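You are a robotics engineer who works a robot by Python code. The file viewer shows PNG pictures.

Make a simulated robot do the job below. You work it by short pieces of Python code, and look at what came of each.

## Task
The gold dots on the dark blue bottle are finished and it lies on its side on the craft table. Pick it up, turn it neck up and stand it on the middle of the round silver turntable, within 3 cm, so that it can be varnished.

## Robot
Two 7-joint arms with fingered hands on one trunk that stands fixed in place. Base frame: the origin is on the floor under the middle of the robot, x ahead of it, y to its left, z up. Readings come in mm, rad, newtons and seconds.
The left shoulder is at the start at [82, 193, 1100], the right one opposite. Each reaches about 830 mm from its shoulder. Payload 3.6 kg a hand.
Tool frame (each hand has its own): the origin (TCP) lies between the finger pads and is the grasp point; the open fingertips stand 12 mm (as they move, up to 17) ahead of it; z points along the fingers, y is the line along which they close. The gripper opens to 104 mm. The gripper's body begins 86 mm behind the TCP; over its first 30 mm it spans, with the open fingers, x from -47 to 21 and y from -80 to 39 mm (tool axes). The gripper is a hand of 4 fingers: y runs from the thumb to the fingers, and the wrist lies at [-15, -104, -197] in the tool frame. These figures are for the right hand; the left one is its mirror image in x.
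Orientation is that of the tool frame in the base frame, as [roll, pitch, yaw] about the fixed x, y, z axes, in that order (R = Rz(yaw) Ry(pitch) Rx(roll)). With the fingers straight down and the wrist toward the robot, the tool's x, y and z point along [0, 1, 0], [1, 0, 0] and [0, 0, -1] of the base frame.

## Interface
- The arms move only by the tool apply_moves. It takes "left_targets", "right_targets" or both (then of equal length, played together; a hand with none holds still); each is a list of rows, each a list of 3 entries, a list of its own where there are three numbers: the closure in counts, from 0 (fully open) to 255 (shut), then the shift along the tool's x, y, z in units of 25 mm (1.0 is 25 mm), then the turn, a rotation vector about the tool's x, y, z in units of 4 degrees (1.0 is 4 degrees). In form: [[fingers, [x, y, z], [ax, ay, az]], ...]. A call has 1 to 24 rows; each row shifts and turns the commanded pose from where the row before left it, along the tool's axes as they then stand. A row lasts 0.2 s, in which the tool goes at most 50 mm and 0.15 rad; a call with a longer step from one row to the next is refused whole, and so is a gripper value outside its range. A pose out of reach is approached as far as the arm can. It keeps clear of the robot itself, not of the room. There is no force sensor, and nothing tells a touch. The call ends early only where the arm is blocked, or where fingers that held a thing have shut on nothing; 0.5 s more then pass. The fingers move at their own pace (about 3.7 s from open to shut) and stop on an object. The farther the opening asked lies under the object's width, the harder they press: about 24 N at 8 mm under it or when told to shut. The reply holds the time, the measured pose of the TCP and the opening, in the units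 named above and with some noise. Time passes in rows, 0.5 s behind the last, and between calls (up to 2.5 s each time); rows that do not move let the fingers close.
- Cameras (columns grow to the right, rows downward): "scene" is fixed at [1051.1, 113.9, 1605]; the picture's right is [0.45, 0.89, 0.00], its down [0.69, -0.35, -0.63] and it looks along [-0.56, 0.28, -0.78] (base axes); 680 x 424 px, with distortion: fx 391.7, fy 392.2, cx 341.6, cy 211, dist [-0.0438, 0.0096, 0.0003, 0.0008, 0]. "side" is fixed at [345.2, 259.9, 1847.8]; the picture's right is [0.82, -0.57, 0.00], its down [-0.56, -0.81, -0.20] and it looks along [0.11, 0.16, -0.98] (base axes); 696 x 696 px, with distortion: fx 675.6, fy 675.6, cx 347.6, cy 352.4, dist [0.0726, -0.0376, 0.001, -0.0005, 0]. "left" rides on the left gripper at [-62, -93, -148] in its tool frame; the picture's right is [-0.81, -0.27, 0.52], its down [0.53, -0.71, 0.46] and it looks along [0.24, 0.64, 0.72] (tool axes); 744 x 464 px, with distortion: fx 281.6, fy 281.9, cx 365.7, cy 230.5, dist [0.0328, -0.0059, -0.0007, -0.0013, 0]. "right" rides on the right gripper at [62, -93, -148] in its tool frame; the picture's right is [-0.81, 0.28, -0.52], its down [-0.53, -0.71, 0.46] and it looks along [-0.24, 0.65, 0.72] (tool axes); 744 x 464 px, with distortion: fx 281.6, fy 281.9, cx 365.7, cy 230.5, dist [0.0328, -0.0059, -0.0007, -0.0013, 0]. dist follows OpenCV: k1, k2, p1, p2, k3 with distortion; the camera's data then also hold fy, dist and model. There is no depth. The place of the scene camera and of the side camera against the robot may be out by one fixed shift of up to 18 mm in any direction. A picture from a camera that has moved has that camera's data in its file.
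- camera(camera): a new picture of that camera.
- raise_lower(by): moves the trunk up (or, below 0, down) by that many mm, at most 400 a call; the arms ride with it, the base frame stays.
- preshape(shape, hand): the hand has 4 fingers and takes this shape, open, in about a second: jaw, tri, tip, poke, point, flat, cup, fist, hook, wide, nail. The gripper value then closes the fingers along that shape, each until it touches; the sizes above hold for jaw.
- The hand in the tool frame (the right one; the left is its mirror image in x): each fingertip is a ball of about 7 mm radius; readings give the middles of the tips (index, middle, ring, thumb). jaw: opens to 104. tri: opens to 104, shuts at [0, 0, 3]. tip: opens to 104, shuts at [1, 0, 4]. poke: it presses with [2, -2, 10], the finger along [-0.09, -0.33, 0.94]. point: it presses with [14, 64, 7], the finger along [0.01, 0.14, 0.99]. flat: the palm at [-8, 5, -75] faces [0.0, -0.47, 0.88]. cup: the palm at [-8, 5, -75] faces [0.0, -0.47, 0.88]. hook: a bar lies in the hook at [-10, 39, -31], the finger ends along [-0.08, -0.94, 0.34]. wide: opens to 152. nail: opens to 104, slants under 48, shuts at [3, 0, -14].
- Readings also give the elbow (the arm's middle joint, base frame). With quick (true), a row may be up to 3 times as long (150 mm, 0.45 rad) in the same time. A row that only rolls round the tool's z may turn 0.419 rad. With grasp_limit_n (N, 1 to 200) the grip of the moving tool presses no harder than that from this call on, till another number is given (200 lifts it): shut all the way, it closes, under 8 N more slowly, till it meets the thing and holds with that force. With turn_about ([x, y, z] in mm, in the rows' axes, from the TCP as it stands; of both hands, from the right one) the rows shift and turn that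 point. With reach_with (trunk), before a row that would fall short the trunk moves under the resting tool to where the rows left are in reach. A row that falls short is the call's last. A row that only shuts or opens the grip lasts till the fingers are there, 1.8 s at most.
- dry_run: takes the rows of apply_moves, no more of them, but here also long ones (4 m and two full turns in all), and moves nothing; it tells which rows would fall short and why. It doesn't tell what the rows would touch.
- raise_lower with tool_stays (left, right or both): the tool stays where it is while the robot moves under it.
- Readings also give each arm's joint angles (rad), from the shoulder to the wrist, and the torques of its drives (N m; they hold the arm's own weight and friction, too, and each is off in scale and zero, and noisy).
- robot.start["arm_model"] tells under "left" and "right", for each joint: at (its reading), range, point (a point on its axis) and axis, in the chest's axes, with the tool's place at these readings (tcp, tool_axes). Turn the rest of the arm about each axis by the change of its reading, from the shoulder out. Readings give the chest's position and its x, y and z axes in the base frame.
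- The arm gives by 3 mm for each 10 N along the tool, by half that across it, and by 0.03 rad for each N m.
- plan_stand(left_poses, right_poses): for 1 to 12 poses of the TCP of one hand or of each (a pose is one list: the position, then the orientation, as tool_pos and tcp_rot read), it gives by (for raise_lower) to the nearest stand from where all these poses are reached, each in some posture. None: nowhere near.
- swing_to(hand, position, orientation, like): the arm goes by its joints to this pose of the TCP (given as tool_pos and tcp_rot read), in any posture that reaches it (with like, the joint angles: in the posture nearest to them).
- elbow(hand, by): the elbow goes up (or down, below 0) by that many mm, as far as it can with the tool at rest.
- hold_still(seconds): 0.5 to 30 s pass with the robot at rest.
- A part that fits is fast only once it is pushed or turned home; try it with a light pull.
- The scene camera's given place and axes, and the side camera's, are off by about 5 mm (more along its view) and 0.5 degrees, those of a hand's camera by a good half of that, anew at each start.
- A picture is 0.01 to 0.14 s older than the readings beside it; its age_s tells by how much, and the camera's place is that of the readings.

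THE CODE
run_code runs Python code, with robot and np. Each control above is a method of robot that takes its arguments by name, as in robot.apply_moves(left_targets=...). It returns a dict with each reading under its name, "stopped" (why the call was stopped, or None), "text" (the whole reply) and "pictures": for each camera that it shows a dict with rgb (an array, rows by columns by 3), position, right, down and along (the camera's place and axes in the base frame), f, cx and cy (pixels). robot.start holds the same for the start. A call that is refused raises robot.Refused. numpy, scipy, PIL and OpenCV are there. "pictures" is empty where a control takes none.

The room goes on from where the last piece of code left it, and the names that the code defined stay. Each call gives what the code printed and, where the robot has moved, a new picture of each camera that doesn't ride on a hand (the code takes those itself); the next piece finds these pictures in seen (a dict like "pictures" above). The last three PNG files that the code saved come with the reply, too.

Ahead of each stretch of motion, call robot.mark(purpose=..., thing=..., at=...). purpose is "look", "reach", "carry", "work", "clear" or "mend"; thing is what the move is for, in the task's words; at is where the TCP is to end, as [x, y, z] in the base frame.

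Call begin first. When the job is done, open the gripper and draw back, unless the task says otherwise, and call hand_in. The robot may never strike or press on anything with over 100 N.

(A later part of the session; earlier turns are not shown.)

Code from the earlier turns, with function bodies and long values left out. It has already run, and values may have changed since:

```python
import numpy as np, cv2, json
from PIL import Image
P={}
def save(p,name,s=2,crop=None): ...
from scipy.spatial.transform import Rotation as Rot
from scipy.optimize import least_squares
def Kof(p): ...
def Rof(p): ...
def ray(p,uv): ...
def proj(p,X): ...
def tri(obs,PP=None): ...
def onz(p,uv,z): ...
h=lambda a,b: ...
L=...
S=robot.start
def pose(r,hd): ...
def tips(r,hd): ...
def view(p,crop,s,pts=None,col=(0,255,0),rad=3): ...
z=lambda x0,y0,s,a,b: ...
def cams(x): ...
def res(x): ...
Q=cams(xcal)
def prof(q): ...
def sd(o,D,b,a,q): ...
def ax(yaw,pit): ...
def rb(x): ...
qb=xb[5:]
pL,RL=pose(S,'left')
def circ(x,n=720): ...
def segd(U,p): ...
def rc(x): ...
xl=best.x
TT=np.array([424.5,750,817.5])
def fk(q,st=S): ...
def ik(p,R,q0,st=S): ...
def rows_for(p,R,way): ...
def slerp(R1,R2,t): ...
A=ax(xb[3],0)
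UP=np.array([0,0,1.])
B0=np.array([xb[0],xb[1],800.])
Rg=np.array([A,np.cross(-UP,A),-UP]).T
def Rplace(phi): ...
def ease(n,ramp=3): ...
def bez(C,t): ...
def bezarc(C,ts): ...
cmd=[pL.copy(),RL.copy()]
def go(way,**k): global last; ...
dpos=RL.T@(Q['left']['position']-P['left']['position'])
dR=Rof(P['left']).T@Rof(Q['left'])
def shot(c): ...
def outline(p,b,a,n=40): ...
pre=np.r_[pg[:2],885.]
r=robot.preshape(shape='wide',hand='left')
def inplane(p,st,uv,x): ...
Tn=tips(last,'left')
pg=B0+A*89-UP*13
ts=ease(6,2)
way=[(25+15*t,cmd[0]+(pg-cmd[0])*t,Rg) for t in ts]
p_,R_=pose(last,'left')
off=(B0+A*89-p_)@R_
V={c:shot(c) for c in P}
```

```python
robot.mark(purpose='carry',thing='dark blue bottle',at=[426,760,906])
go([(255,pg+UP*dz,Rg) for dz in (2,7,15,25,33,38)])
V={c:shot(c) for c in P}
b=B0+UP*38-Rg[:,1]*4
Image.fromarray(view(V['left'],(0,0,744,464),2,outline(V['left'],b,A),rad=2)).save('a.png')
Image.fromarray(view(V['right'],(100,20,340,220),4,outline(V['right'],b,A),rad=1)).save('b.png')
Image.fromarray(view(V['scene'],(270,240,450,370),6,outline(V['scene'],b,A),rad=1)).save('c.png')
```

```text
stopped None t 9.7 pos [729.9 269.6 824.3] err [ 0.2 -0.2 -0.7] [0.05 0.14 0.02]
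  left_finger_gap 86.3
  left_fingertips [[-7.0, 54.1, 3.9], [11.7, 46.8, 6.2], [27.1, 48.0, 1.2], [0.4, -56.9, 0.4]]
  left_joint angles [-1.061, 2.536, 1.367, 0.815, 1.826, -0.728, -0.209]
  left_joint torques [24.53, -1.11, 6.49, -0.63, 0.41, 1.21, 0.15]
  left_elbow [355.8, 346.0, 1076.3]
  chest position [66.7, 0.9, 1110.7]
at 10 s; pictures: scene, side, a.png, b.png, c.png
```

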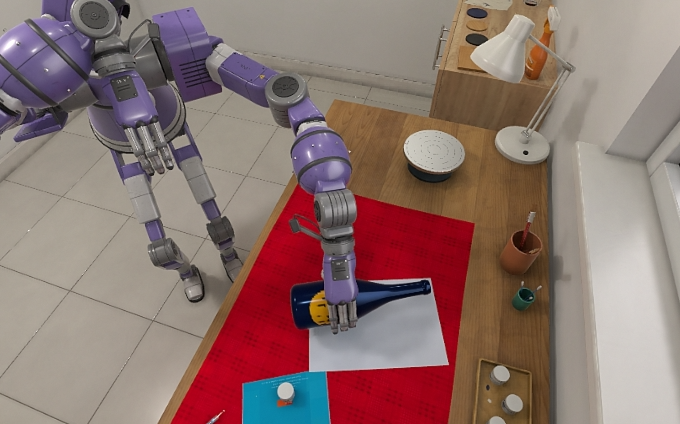

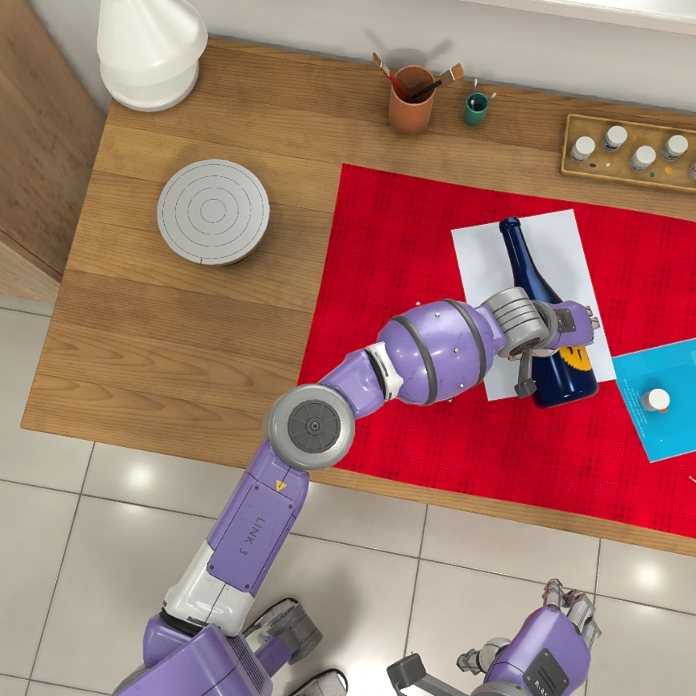

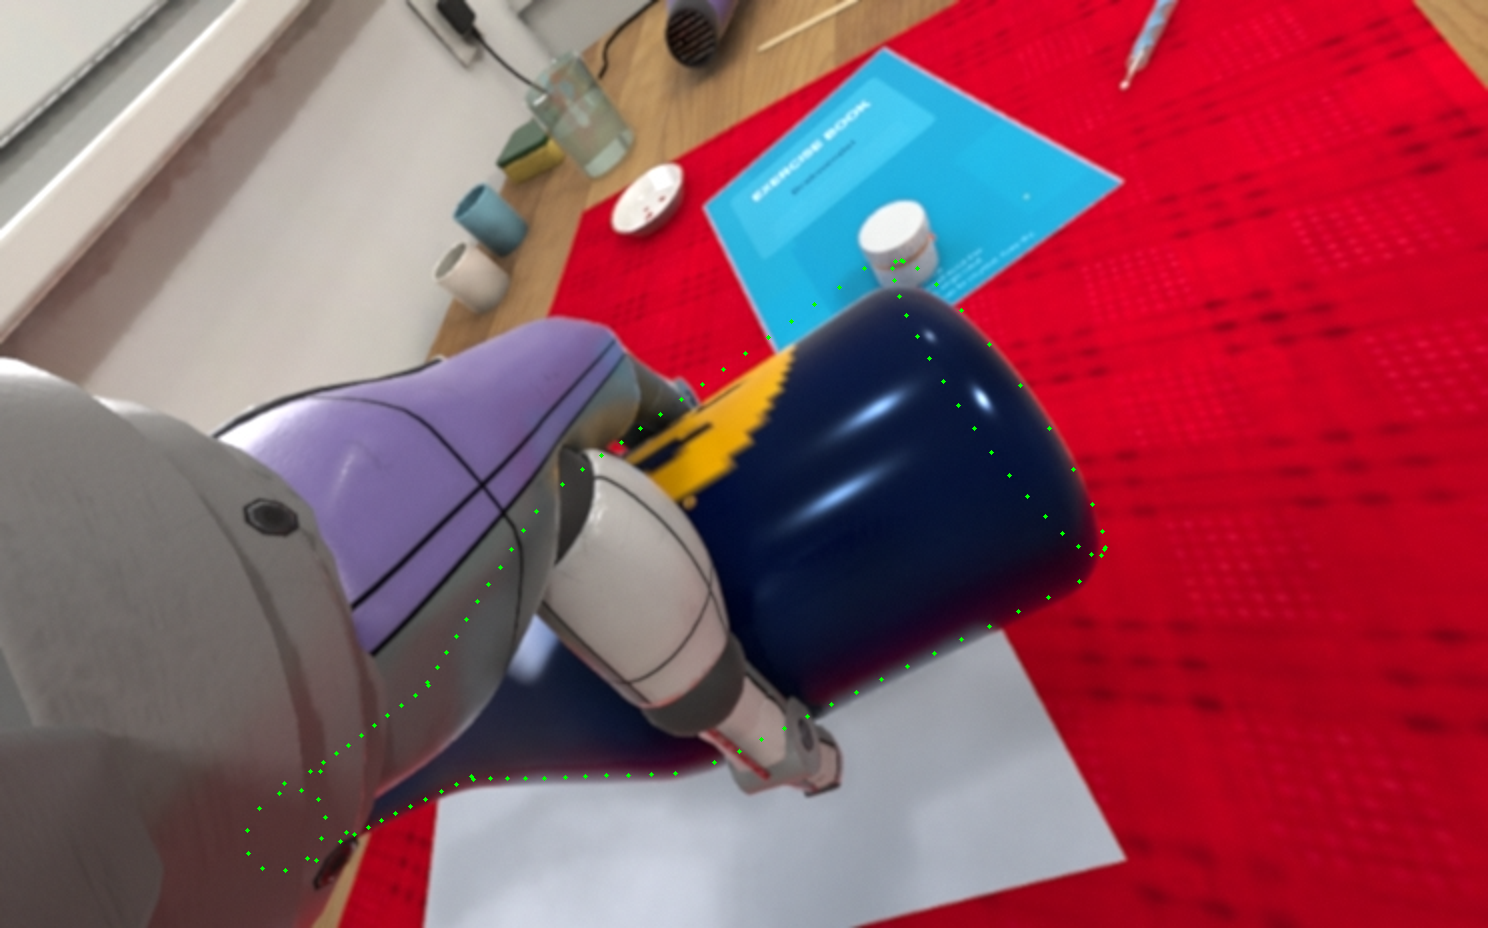

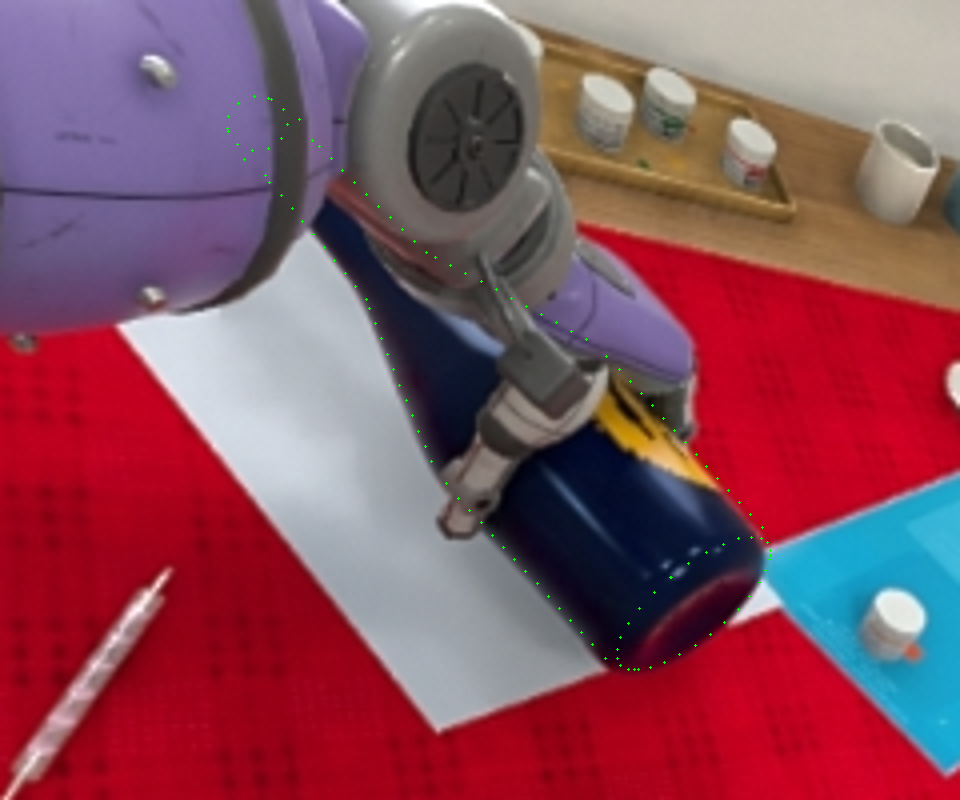

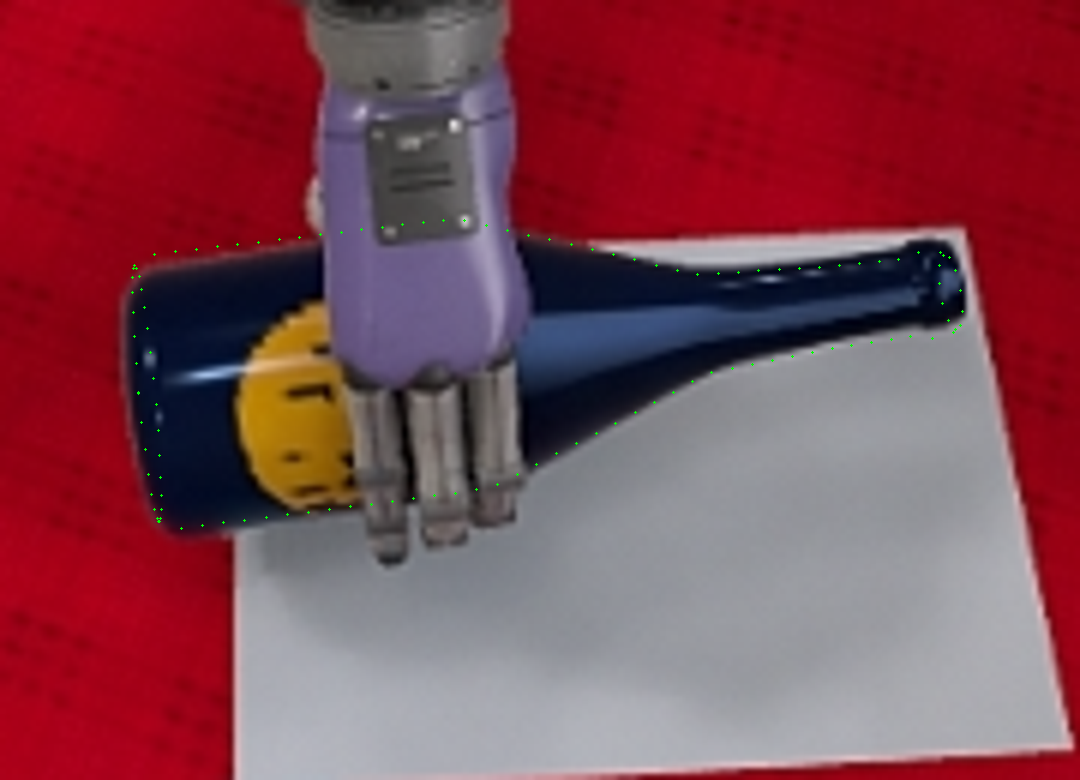

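```python
Rp=Rplace(80)
W=TT+np.array([68,-135,0])+UP*(89+28)+Rp[:,2]*10
n=20;ts=ease(n,4)
p0=cmd[0].copy()
pts=bezarc([p0,p0+np.array([-25,35,100]),W+np.array([70,-130,0]),W],ts)
sm=lambda t:np.clip((t-.02)/.93,0,1)
way=[(255,p,slerp(Rg,Rp,sm(t))) for p,t in zip(pts,ts)]
for g,p,R in way:
    b=p+R@np.array([-90,-3,-9]);a=R[:,0];print(p.round(),round(b[2]-47*np.sqrt(max(0,1-a[2]**2))-754),end=' | ')
rw=rows_for(cmd[0],cmd[1],way);print(max(np.linalg.norm(r[1])*25 for r in rw),max(np.linalg.norm(r[2])*4 for r in rw))
d=robot.dry_run(left_targets=rw)['text'];print(d)
if d.startswith('every row'):
    go(way)
    V={c:shot(c) for c in P}
    p_,R_=pose(last,'left');b=p_+R_@np.array([-89,-3,-10]);a=R_[:,0]
    Image.fromarray(view(V['left'],(0,0,744,464),2,outline(V['left'],b,a),rad=2)).save('a.png')
    Image.fromarray(view(V['side'],(140,120,400,380),4,outline(V['side'],b,a),rad=1)).save('b.png')
    Image.fromarray(view(V['scene'],(330,50,530,220),6,outline(V['scene'],b,a),rad=1)).save('c.png')
```

```text
[728. 272. 831.] 39 | [724. 278. 842.] 47 | [716. 289. 857.] 55 | [703. 306. 874.] 63 | [690. 325. 886.] 69 | [675. 346. 897.] 72 | [660. 367. 905.] 74 | [645. 388. 911.] 75 | [630. 410. 917.] 75 | [615. 432. 921.] 76 | [600. 454. 925.] 76 | [585. 476. 928.] 77 | [571. 498. 930.] 78 | [556. 521. 932.] 80 | [542. 544. 933.] 82 | [528. 567. 934.] 85 | [514. 590. 934.] 88 | [504. 607. 934.] 90 | [497. 619. 934.] 90 | [494. 625. 934.] 90 | 26.913481803068972 5.718293534529815
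every row is in reach
left fingertips at the last pose, as now bent (base frame): [[548.0, 619.0, 928.0], [541.0, 621.0, 946.0], [541.0, 617.0, 962.0], [438.0, 635.0, 935.0]]
stopped None t 14.2 pos [493.4 624.9 934.5] err [-0.8  0.1  0. ] [-0.02 -0.04  0.12]
  left_finger_gap 86.6
  left_fingertips [[-6.1, 52.9, 4.3], [10.1, 45.8, 5.2], [25.6, 47.3, 0.8], [-3.7, -57.6, 1.0]]
  left_joint angles [-0.571, 1.571, 0.644, 1.866, -0.394, -1.143, 0.525]
  left_joint torques [10.69, 6.09, 8.66, 0.36, -1.84, -1.07, -0.02]
  left_elbow [104.7, 506.4, 1087.3]
  chest position [64.3, 0.4, 1108.8]
at 14 s; pictures: scene, side, a.png, b.png, c.png
```

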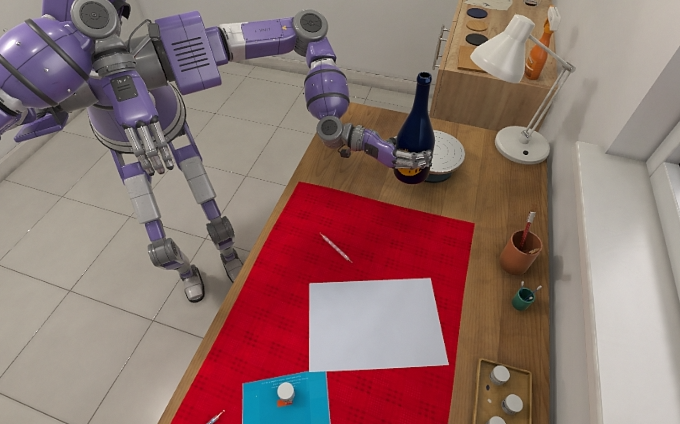

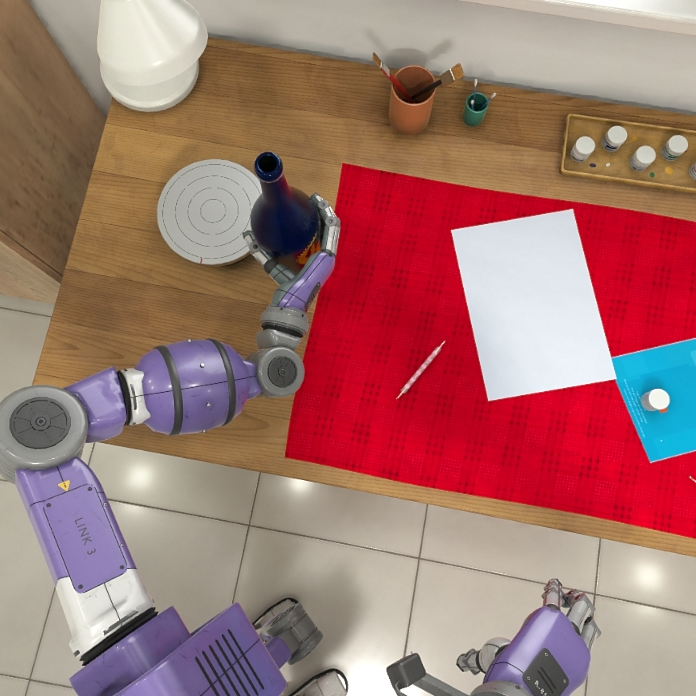

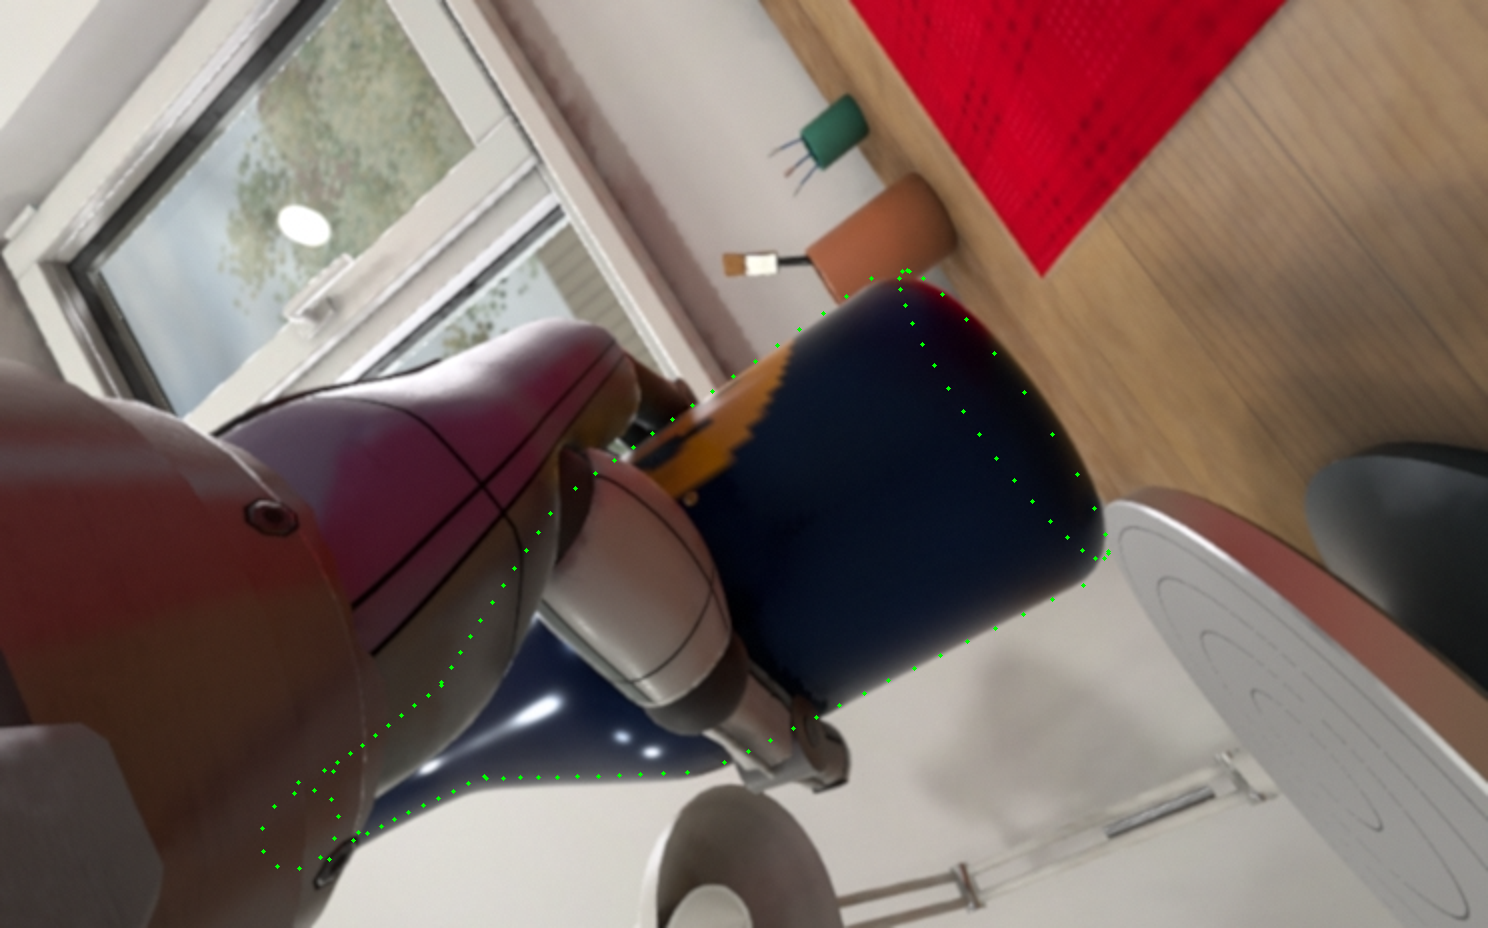

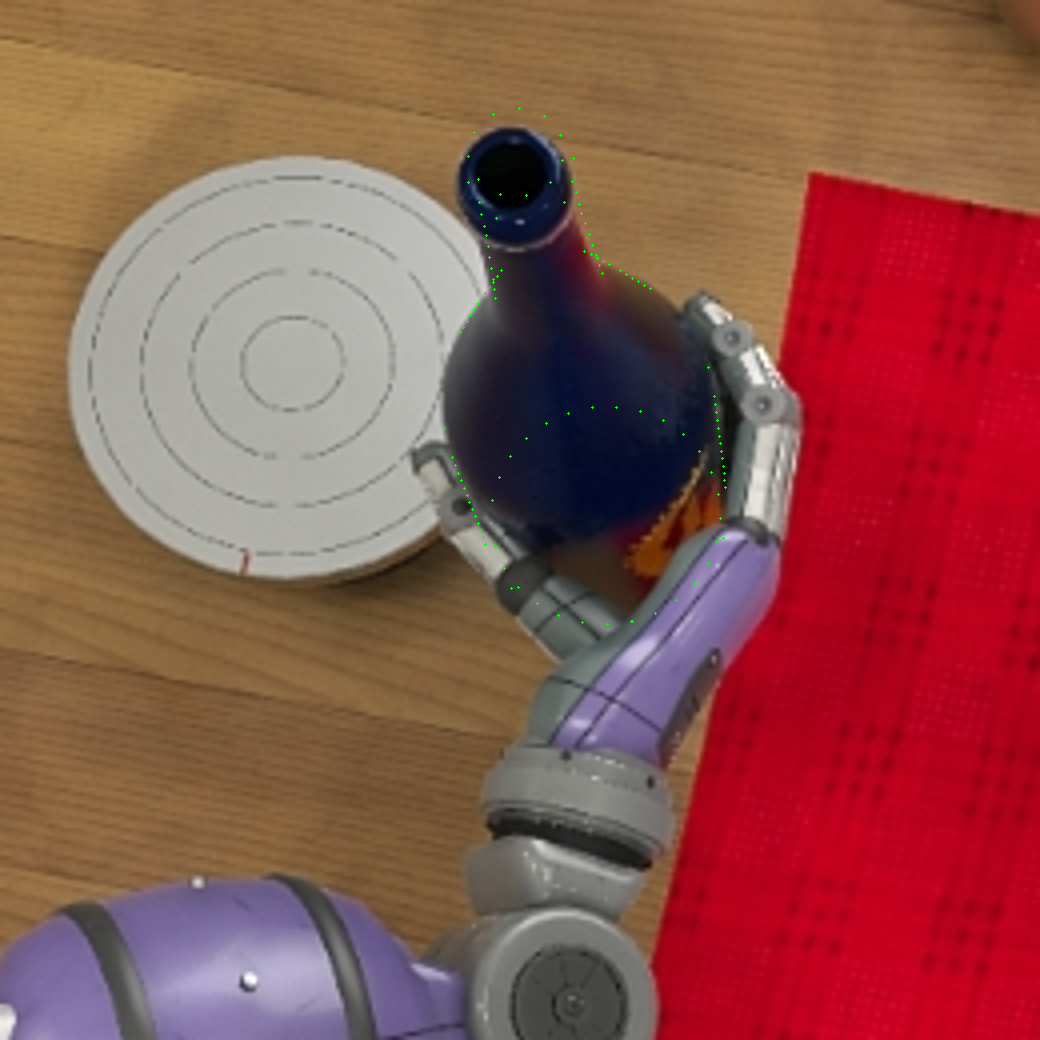

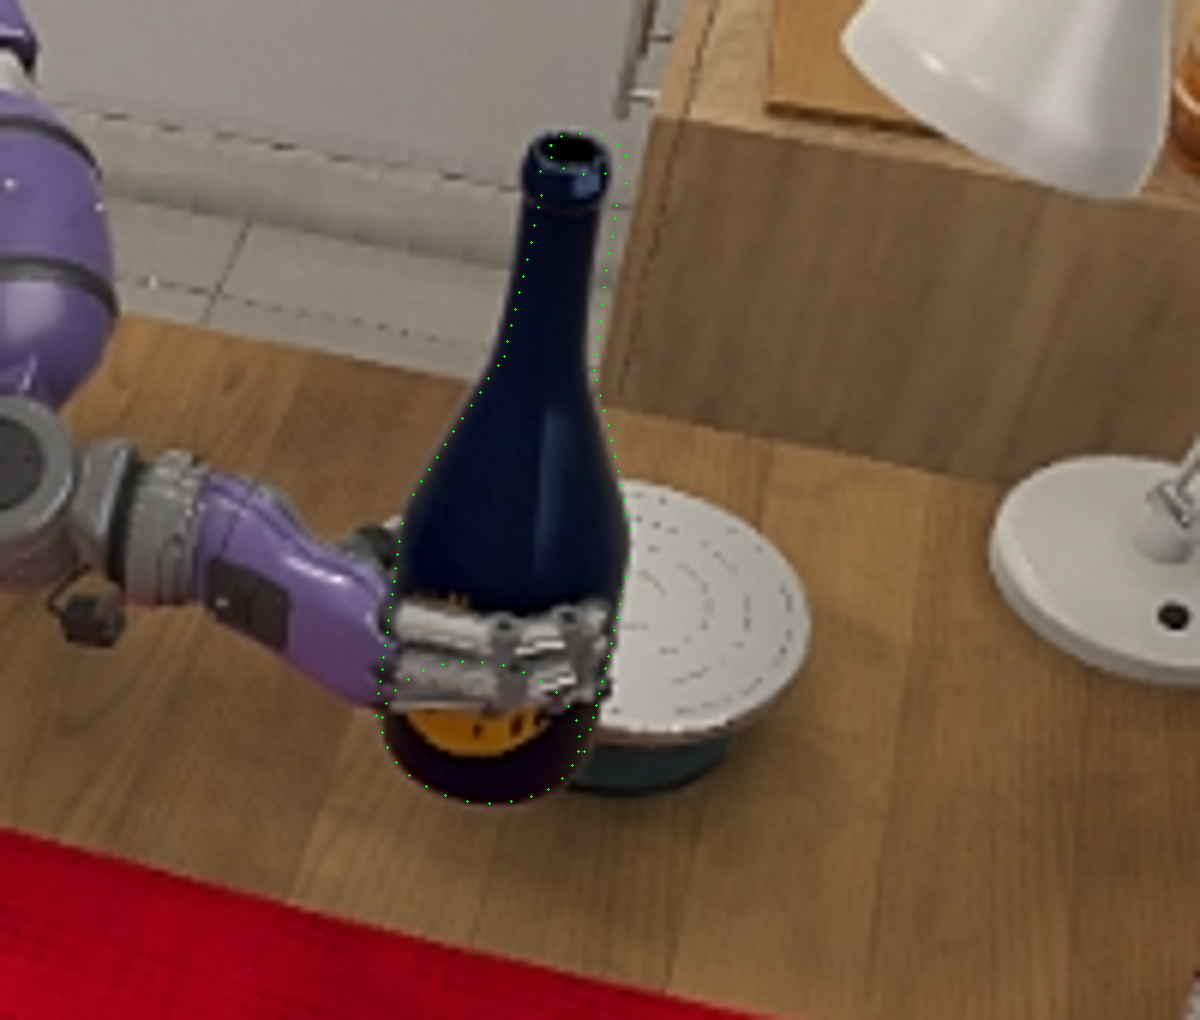

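```python
def fitpose(V,edge,mouth,b0):
    RY={c:(V[c]['position'],np.array([ray(V[c],u)[1] for u in edge[c]])) for c in edge}
    def f(x):
        a=np.array([x[3],x[4],1.]);a/=np.linalg.norm(a);r=[]
        for c,(o,D) in RY.items(): r+=list(sd(o,D,x[:3],a,qb))
        for c,u in mouth.items(): r+=list(3*(proj(V[c],x[:3]+a*qb[4])[0]-u))
        return np.array(r)
    s=least_squares(f,np.r_[b0,0,0],loss='soft_l1',x_scale=[1,1,1,.004,.004]);a=np.array([s.x[3],s.x[4],1.])
    print(s.fun.round(1));return s.x[:3],a/np.linalg.norm(a)
edge={'scene':[z(330,50,6,*u) for u in [(383,715),(400,765),(440,795),(490,804),(545,795),(585,762),(598,720),(398,560),(630,540)]],
'left':[h(*u) for u in [(800,333),(850,298),(930,281),(990,333),(1050,415),(1095,490),(1104,545),(1050,597),(950,650),(860,695),(600,782),(500,787)]],
'side':[z(140,120,4,*u) for u in [(443,400),(450,350),(620,270)]]}
mouth={'side':z(140,120,4,513,174),'scene':z(330,50,6,568,152)}
print(tri(mouth,V))
b,a=fitpose(V,edge,mouth,b);print(b,a,np.degrees(np.arccos(a[2])))
p_,R_=pose(last,'left');bt=(b-p_)@R_;at=a@R_;print(bt,at)
t=np.linspace(0,6.28,60);C=np.c_[np.cos(t),np.sin(t),0*t]
pts=np.vstack([TT+90*C,TT+40*C,TT+20*C[::3],circ(xl,60),[661.2,726.3,754],outline(V['left'],b,a)])
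Image.fromarray(view(V['left'],(300,120,744,464),3,pts,rad=2)).save('a.png')
```

```text
(array([ 484.2873194 ,  610.60007738, 1137.48623   ]), {'side': [0.0, 0.1], 'scene': [0.0, -0.0]})
[-0.1  1.1  1.7  0.4  0.6  0.2 -0.4 -0.5 -0.3 -0.4 -0.3  0.2 -0.4 -0.9
 -0.  -0.3  0.2  0.7  0.5  1.2  1.5 -0.8  0.3  1.3 -0.2 -0.   0.1 -0.5]
[491.17332153 617.99213398 845.60828305] [-0.02377441 -0.02531429  0.9993968 ] 1.9901692492033967
[-88.89229319  -1.07741049  -7.17031738] [ 0.99940564 -0.01830746 -0.02920967]
at 14 s; pictures: a.png
```

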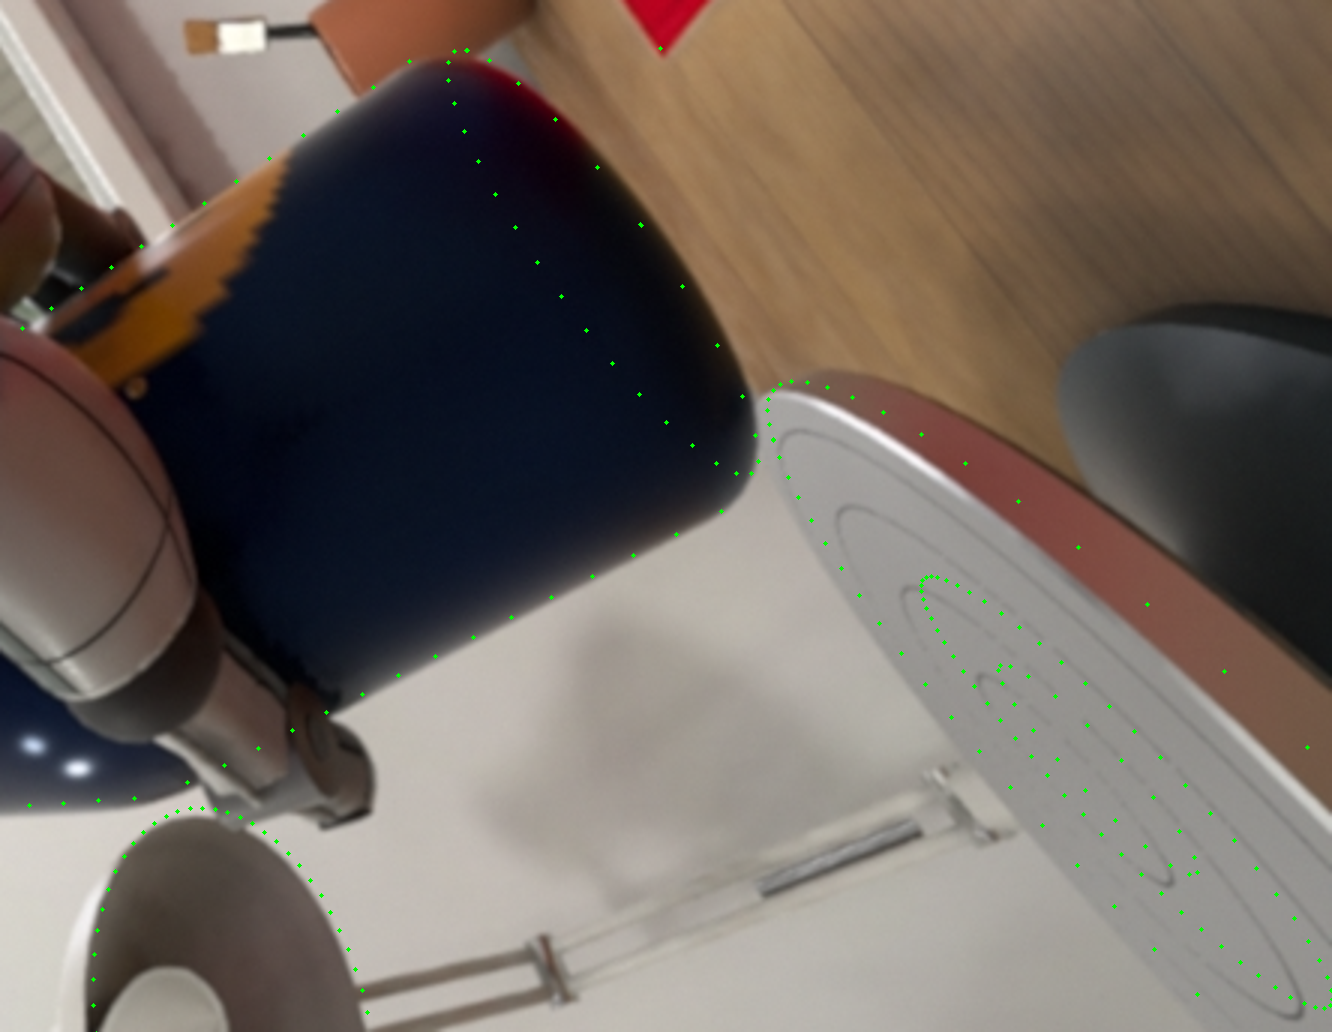

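```python
RP={80:[(781,437),(800,430),(880,467),(1000,553),(1150,678),(1300,815)],60:[(837,520),(855,506),(950,560)],40:[(902,596),(915,587),(1300,1008),(1285,1017)],20:[(977,680),(1172,882)],
89:[(800,397),(900,449),(1100,607),(1300,792),(800,510),(900,660),(1000,795),(1180,1010)]}
t=np.linspace(0,2*np.pi,200);C=np.c_[np.cos(t),np.sin(t),0*t]
def ft(x):
    r=[]
    for rad,us in RP.items():
        U=proj(V['left'],x[:3]+rad*x[3]*C)
        r+=[segd(U,np.array(z(300,120,3,*u))) for u in us]
    for c in('side','scene'): r+=list(proj(Q[c],x[:3])[0]-L['tt'][c])
    r.append((x[3]-1.003)/.005)
    return np.array(r)
s=least_squares(ft,np.r_[TT+UP*3,1],x_scale=[1,1,1,.01],loss='soft_l1');print(s.x,s.fun.round(1));TT2=s.x[:3]
```

```text
[424.32110492 749.56824223 821.71988982   0.99966766] [ 0.   0.9  1.6  1.1  0.6  3.3  0.1  0.6  0.7  0.3  0.6  1.5  0.6  0.5
  0.2  0.1  0.4  0.2  0.8  3.2  2.9  0.9  1.8 -0.6 -0.6  0.2 -1.1 -0.7]
at 14 s; pictures: none, as the robot has not moved
```

```python
w=np.cross(a,UP);Rfix=Rot.from_rotvec(w/np.linalg.norm(w)*np.arcsin(np.linalg.norm(w))).as_matrix()
Rf=Rfix@cmd[1]
goal=np.array([423.8,747.5,822.2])
pf=goal-Rf@bt
robot.mark(purpose='carry',thing='dark blue bottle',at=pf.round().tolist())
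p0,R0=cmd[0].copy(),cmd[1].copy()
fr=[.05,.15,.30,.47,.64,.79,.90,.97,1,1,1,1]
h0=p0[2]-pf[2]
hs=[h0,h0-.5,h0-1,h0-2,h0-3.5,h0-5.5,h0-8,12,8,4.5,2,0]
way=[(255,np.r_[(p0+(pf-p0)*f)[:2],pf[2]+hh],slerp(R0,Rf,f)) for f,hh in zip(fr,hs)]
d=robot.dry_run(left_targets=rows_for(p0,R0,way))['text'];print(d,pf,h0)
if d.startswith('every row'):
    go(way)
    V={c:shot(c) for c in P}
    p_,R_=pose(last,'left');b=p_+R_@bt;a=R_@at;print(b,a)
    pts=np.vstack([TT2+89*C[::3],outline(V['left'],b,a)])
    Image.fromarray(view(V['left'],(330,60,700,400),3,pts,rad=1)).save('a.png')
    Image.fromarray(view(V['side'],(90,50,350,350),3.5,outline(V['side'],b,a),rad=1)).save('b.png')
    Image.fromarray(view(V['scene'],(340,30,540,200),6,outline(V['scene'],b,a),rad=1)).save('c.png')
```

```text
every row is in reach
left fingertips at the last pose, as now bent (base frame): [[481.0, 751.0, 903.0], [474.0, 754.0, 920.0], [475.0, 750.0, 937.0], [372.0, 767.0, 910.0]] [428.21679501 756.62164143 910.80982808] 23.690171921792967
stopped None t 17.1 pos [427.8 756.8 911.1] err [-0.4  0.2  0.3] [0.08 0.   0.13]
  left_finger_gap 86.3
  left_fingertips [[-6.1, 52.9, 4.3], [10.1, 45.8, 5.2], [26.8, 47.6, 0.9], [-3.7, -57.6, 1.0]]
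  left_joint angles [-0.588, 1.34, 0.73, 1.546, -0.648, -0.672, 0.696]
  left_joint torques [7.04, 6.56, 9.21, 0.3, -1.08, -1.2, -0.06]
  left_elbow [41.1, 500.0, 1057.2]
  chest position [65.3, 1.6, 1110.1]
[423.40049608 747.78721984 822.47817305] [ 7.16677002e-04 -1.61436254e-03  9.99998440e-01]
at 17 s; pictures: scene, side, a.png, b.png, c.png
```

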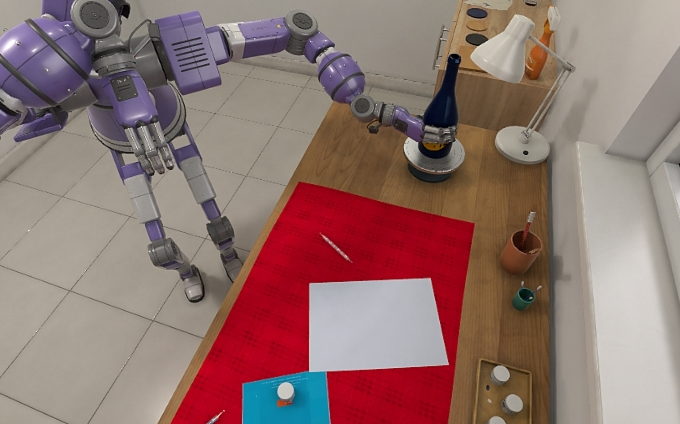

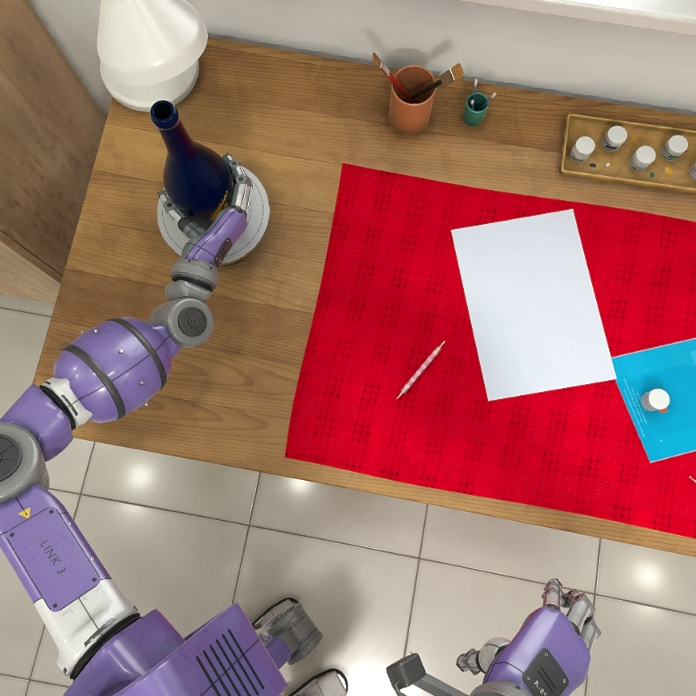

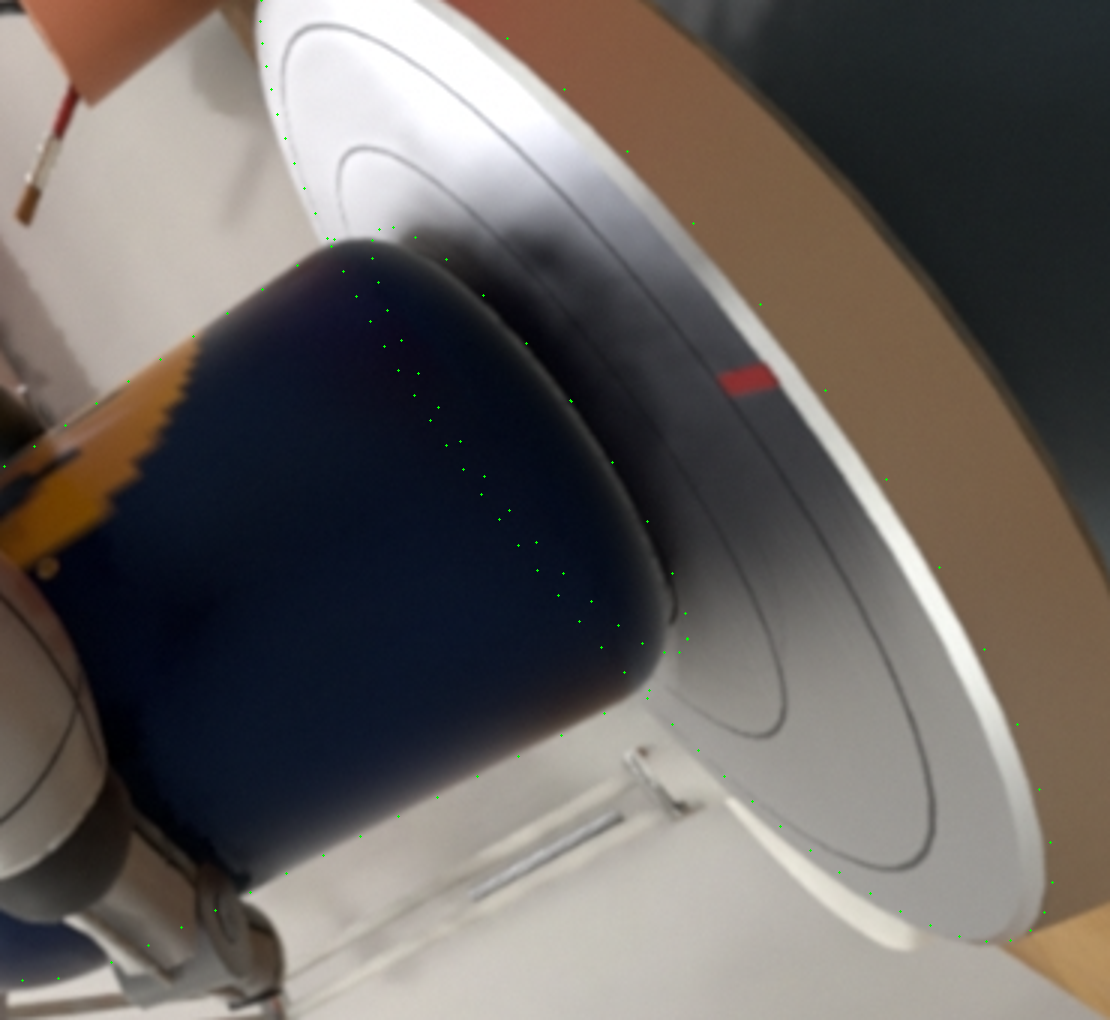

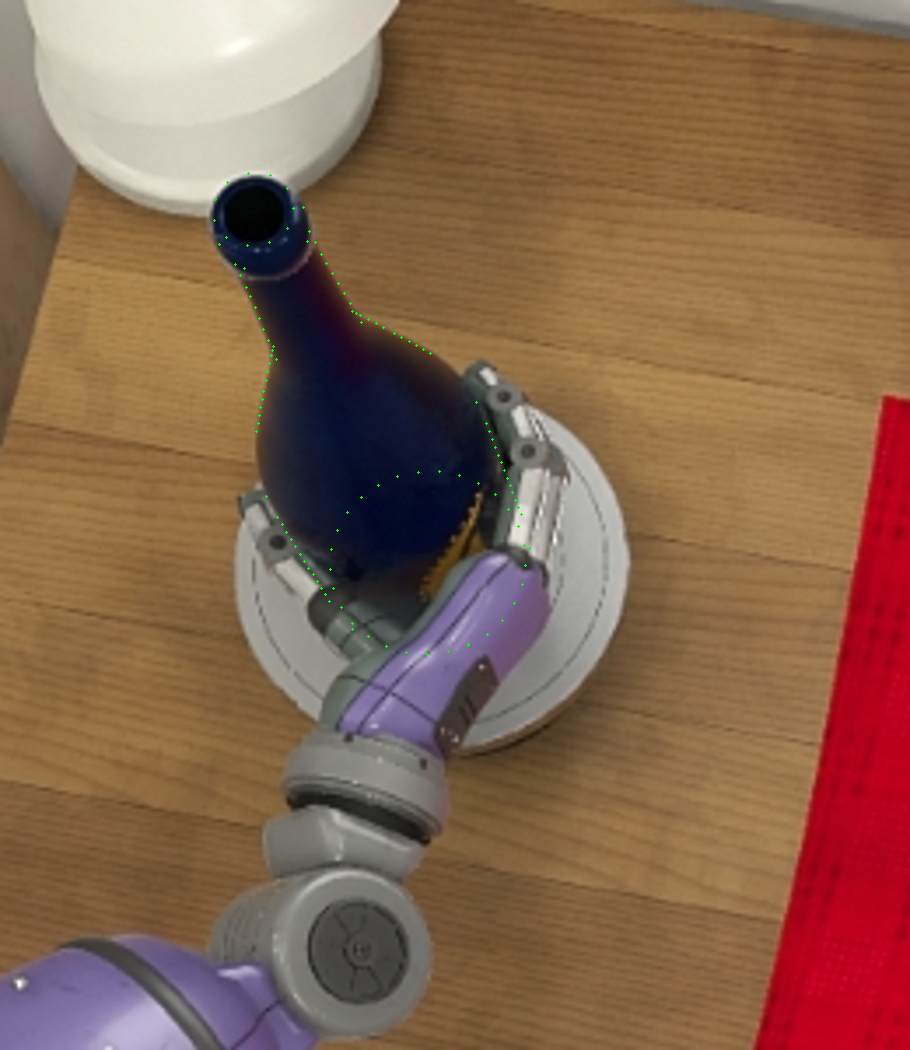

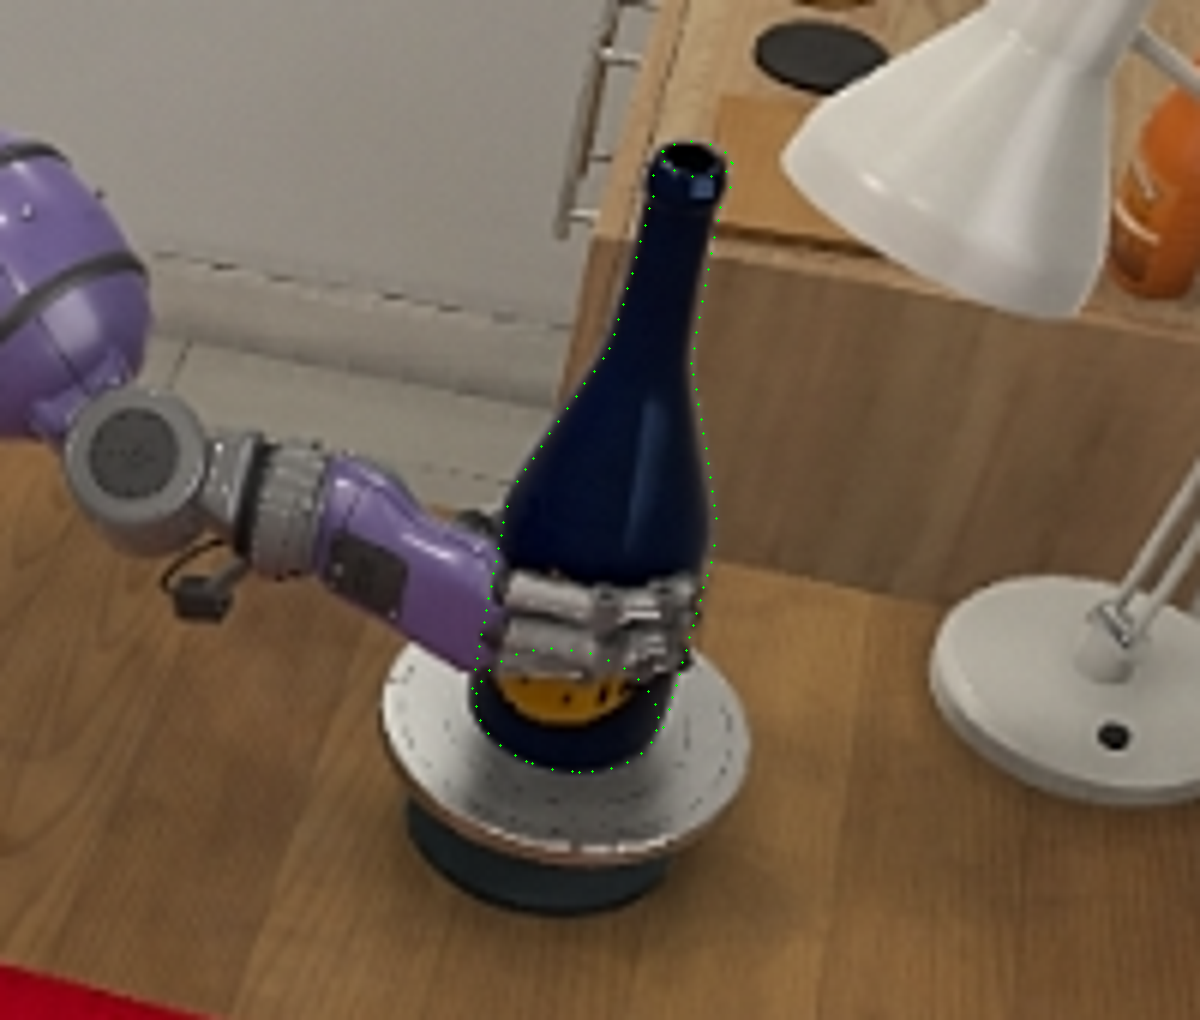

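```python
pf2=pf-UP*1.0
back=pf2-Rp[:,2]*135+Rp[:,1]*8+UP*25
print(robot.dry_run(left_targets=rows_for(cmd[0],cmd[1],[(20,pf2,Rf),(20,back,Rf)]))['text'])
robot.mark(purpose='clear',thing='dark blue bottle',at=back.round().tolist())
go([(255,pf2,Rf),(20,pf2,Rf)])
V={c:shot(c) for c in P}
Image.fromarray(view(V['left'],(200,60,700,440),2.5)).save('a.png')
Image.fromarray(view(V['side'],(90,50,350,350),3.5,outline(V['side'],b,a),rad=1)).save('b.png')
```

```text
every row is in reach
left fingertips at the last pose, as now bent (base frame): [[465.0, 617.0, 927.0], [459.0, 619.0, 944.0], [459.0, 615.0, 961.0], [356.0, 633.0, 933.0]]
stopped None t 19.0 pos [427.3 755.1 911.2] err [-0.9 -1.5  1.4] [-0.07  0.01  0.08]
  left_finger_gap 140.6
  left_fingertips [[-6.1, 77.3, -9.8], [11.2, 77.1, -7.5], [27.2, 76.8, -12.2], [0.4, -77.7, -10.1]]
  left_joint angles [-0.586, 1.342, 0.723, 1.541, -0.651, -0.672, 0.703]
  left_joint torques [5.08, 5.58, 7.14, 1.05, -0.33, -0.54, 0.12]
  left_elbow [41.3, 499.3, 1058.9]
  chest position [64.9, 1.1, 1110.2]
at 19 s; pictures: scene, side, a.png, b.png
```

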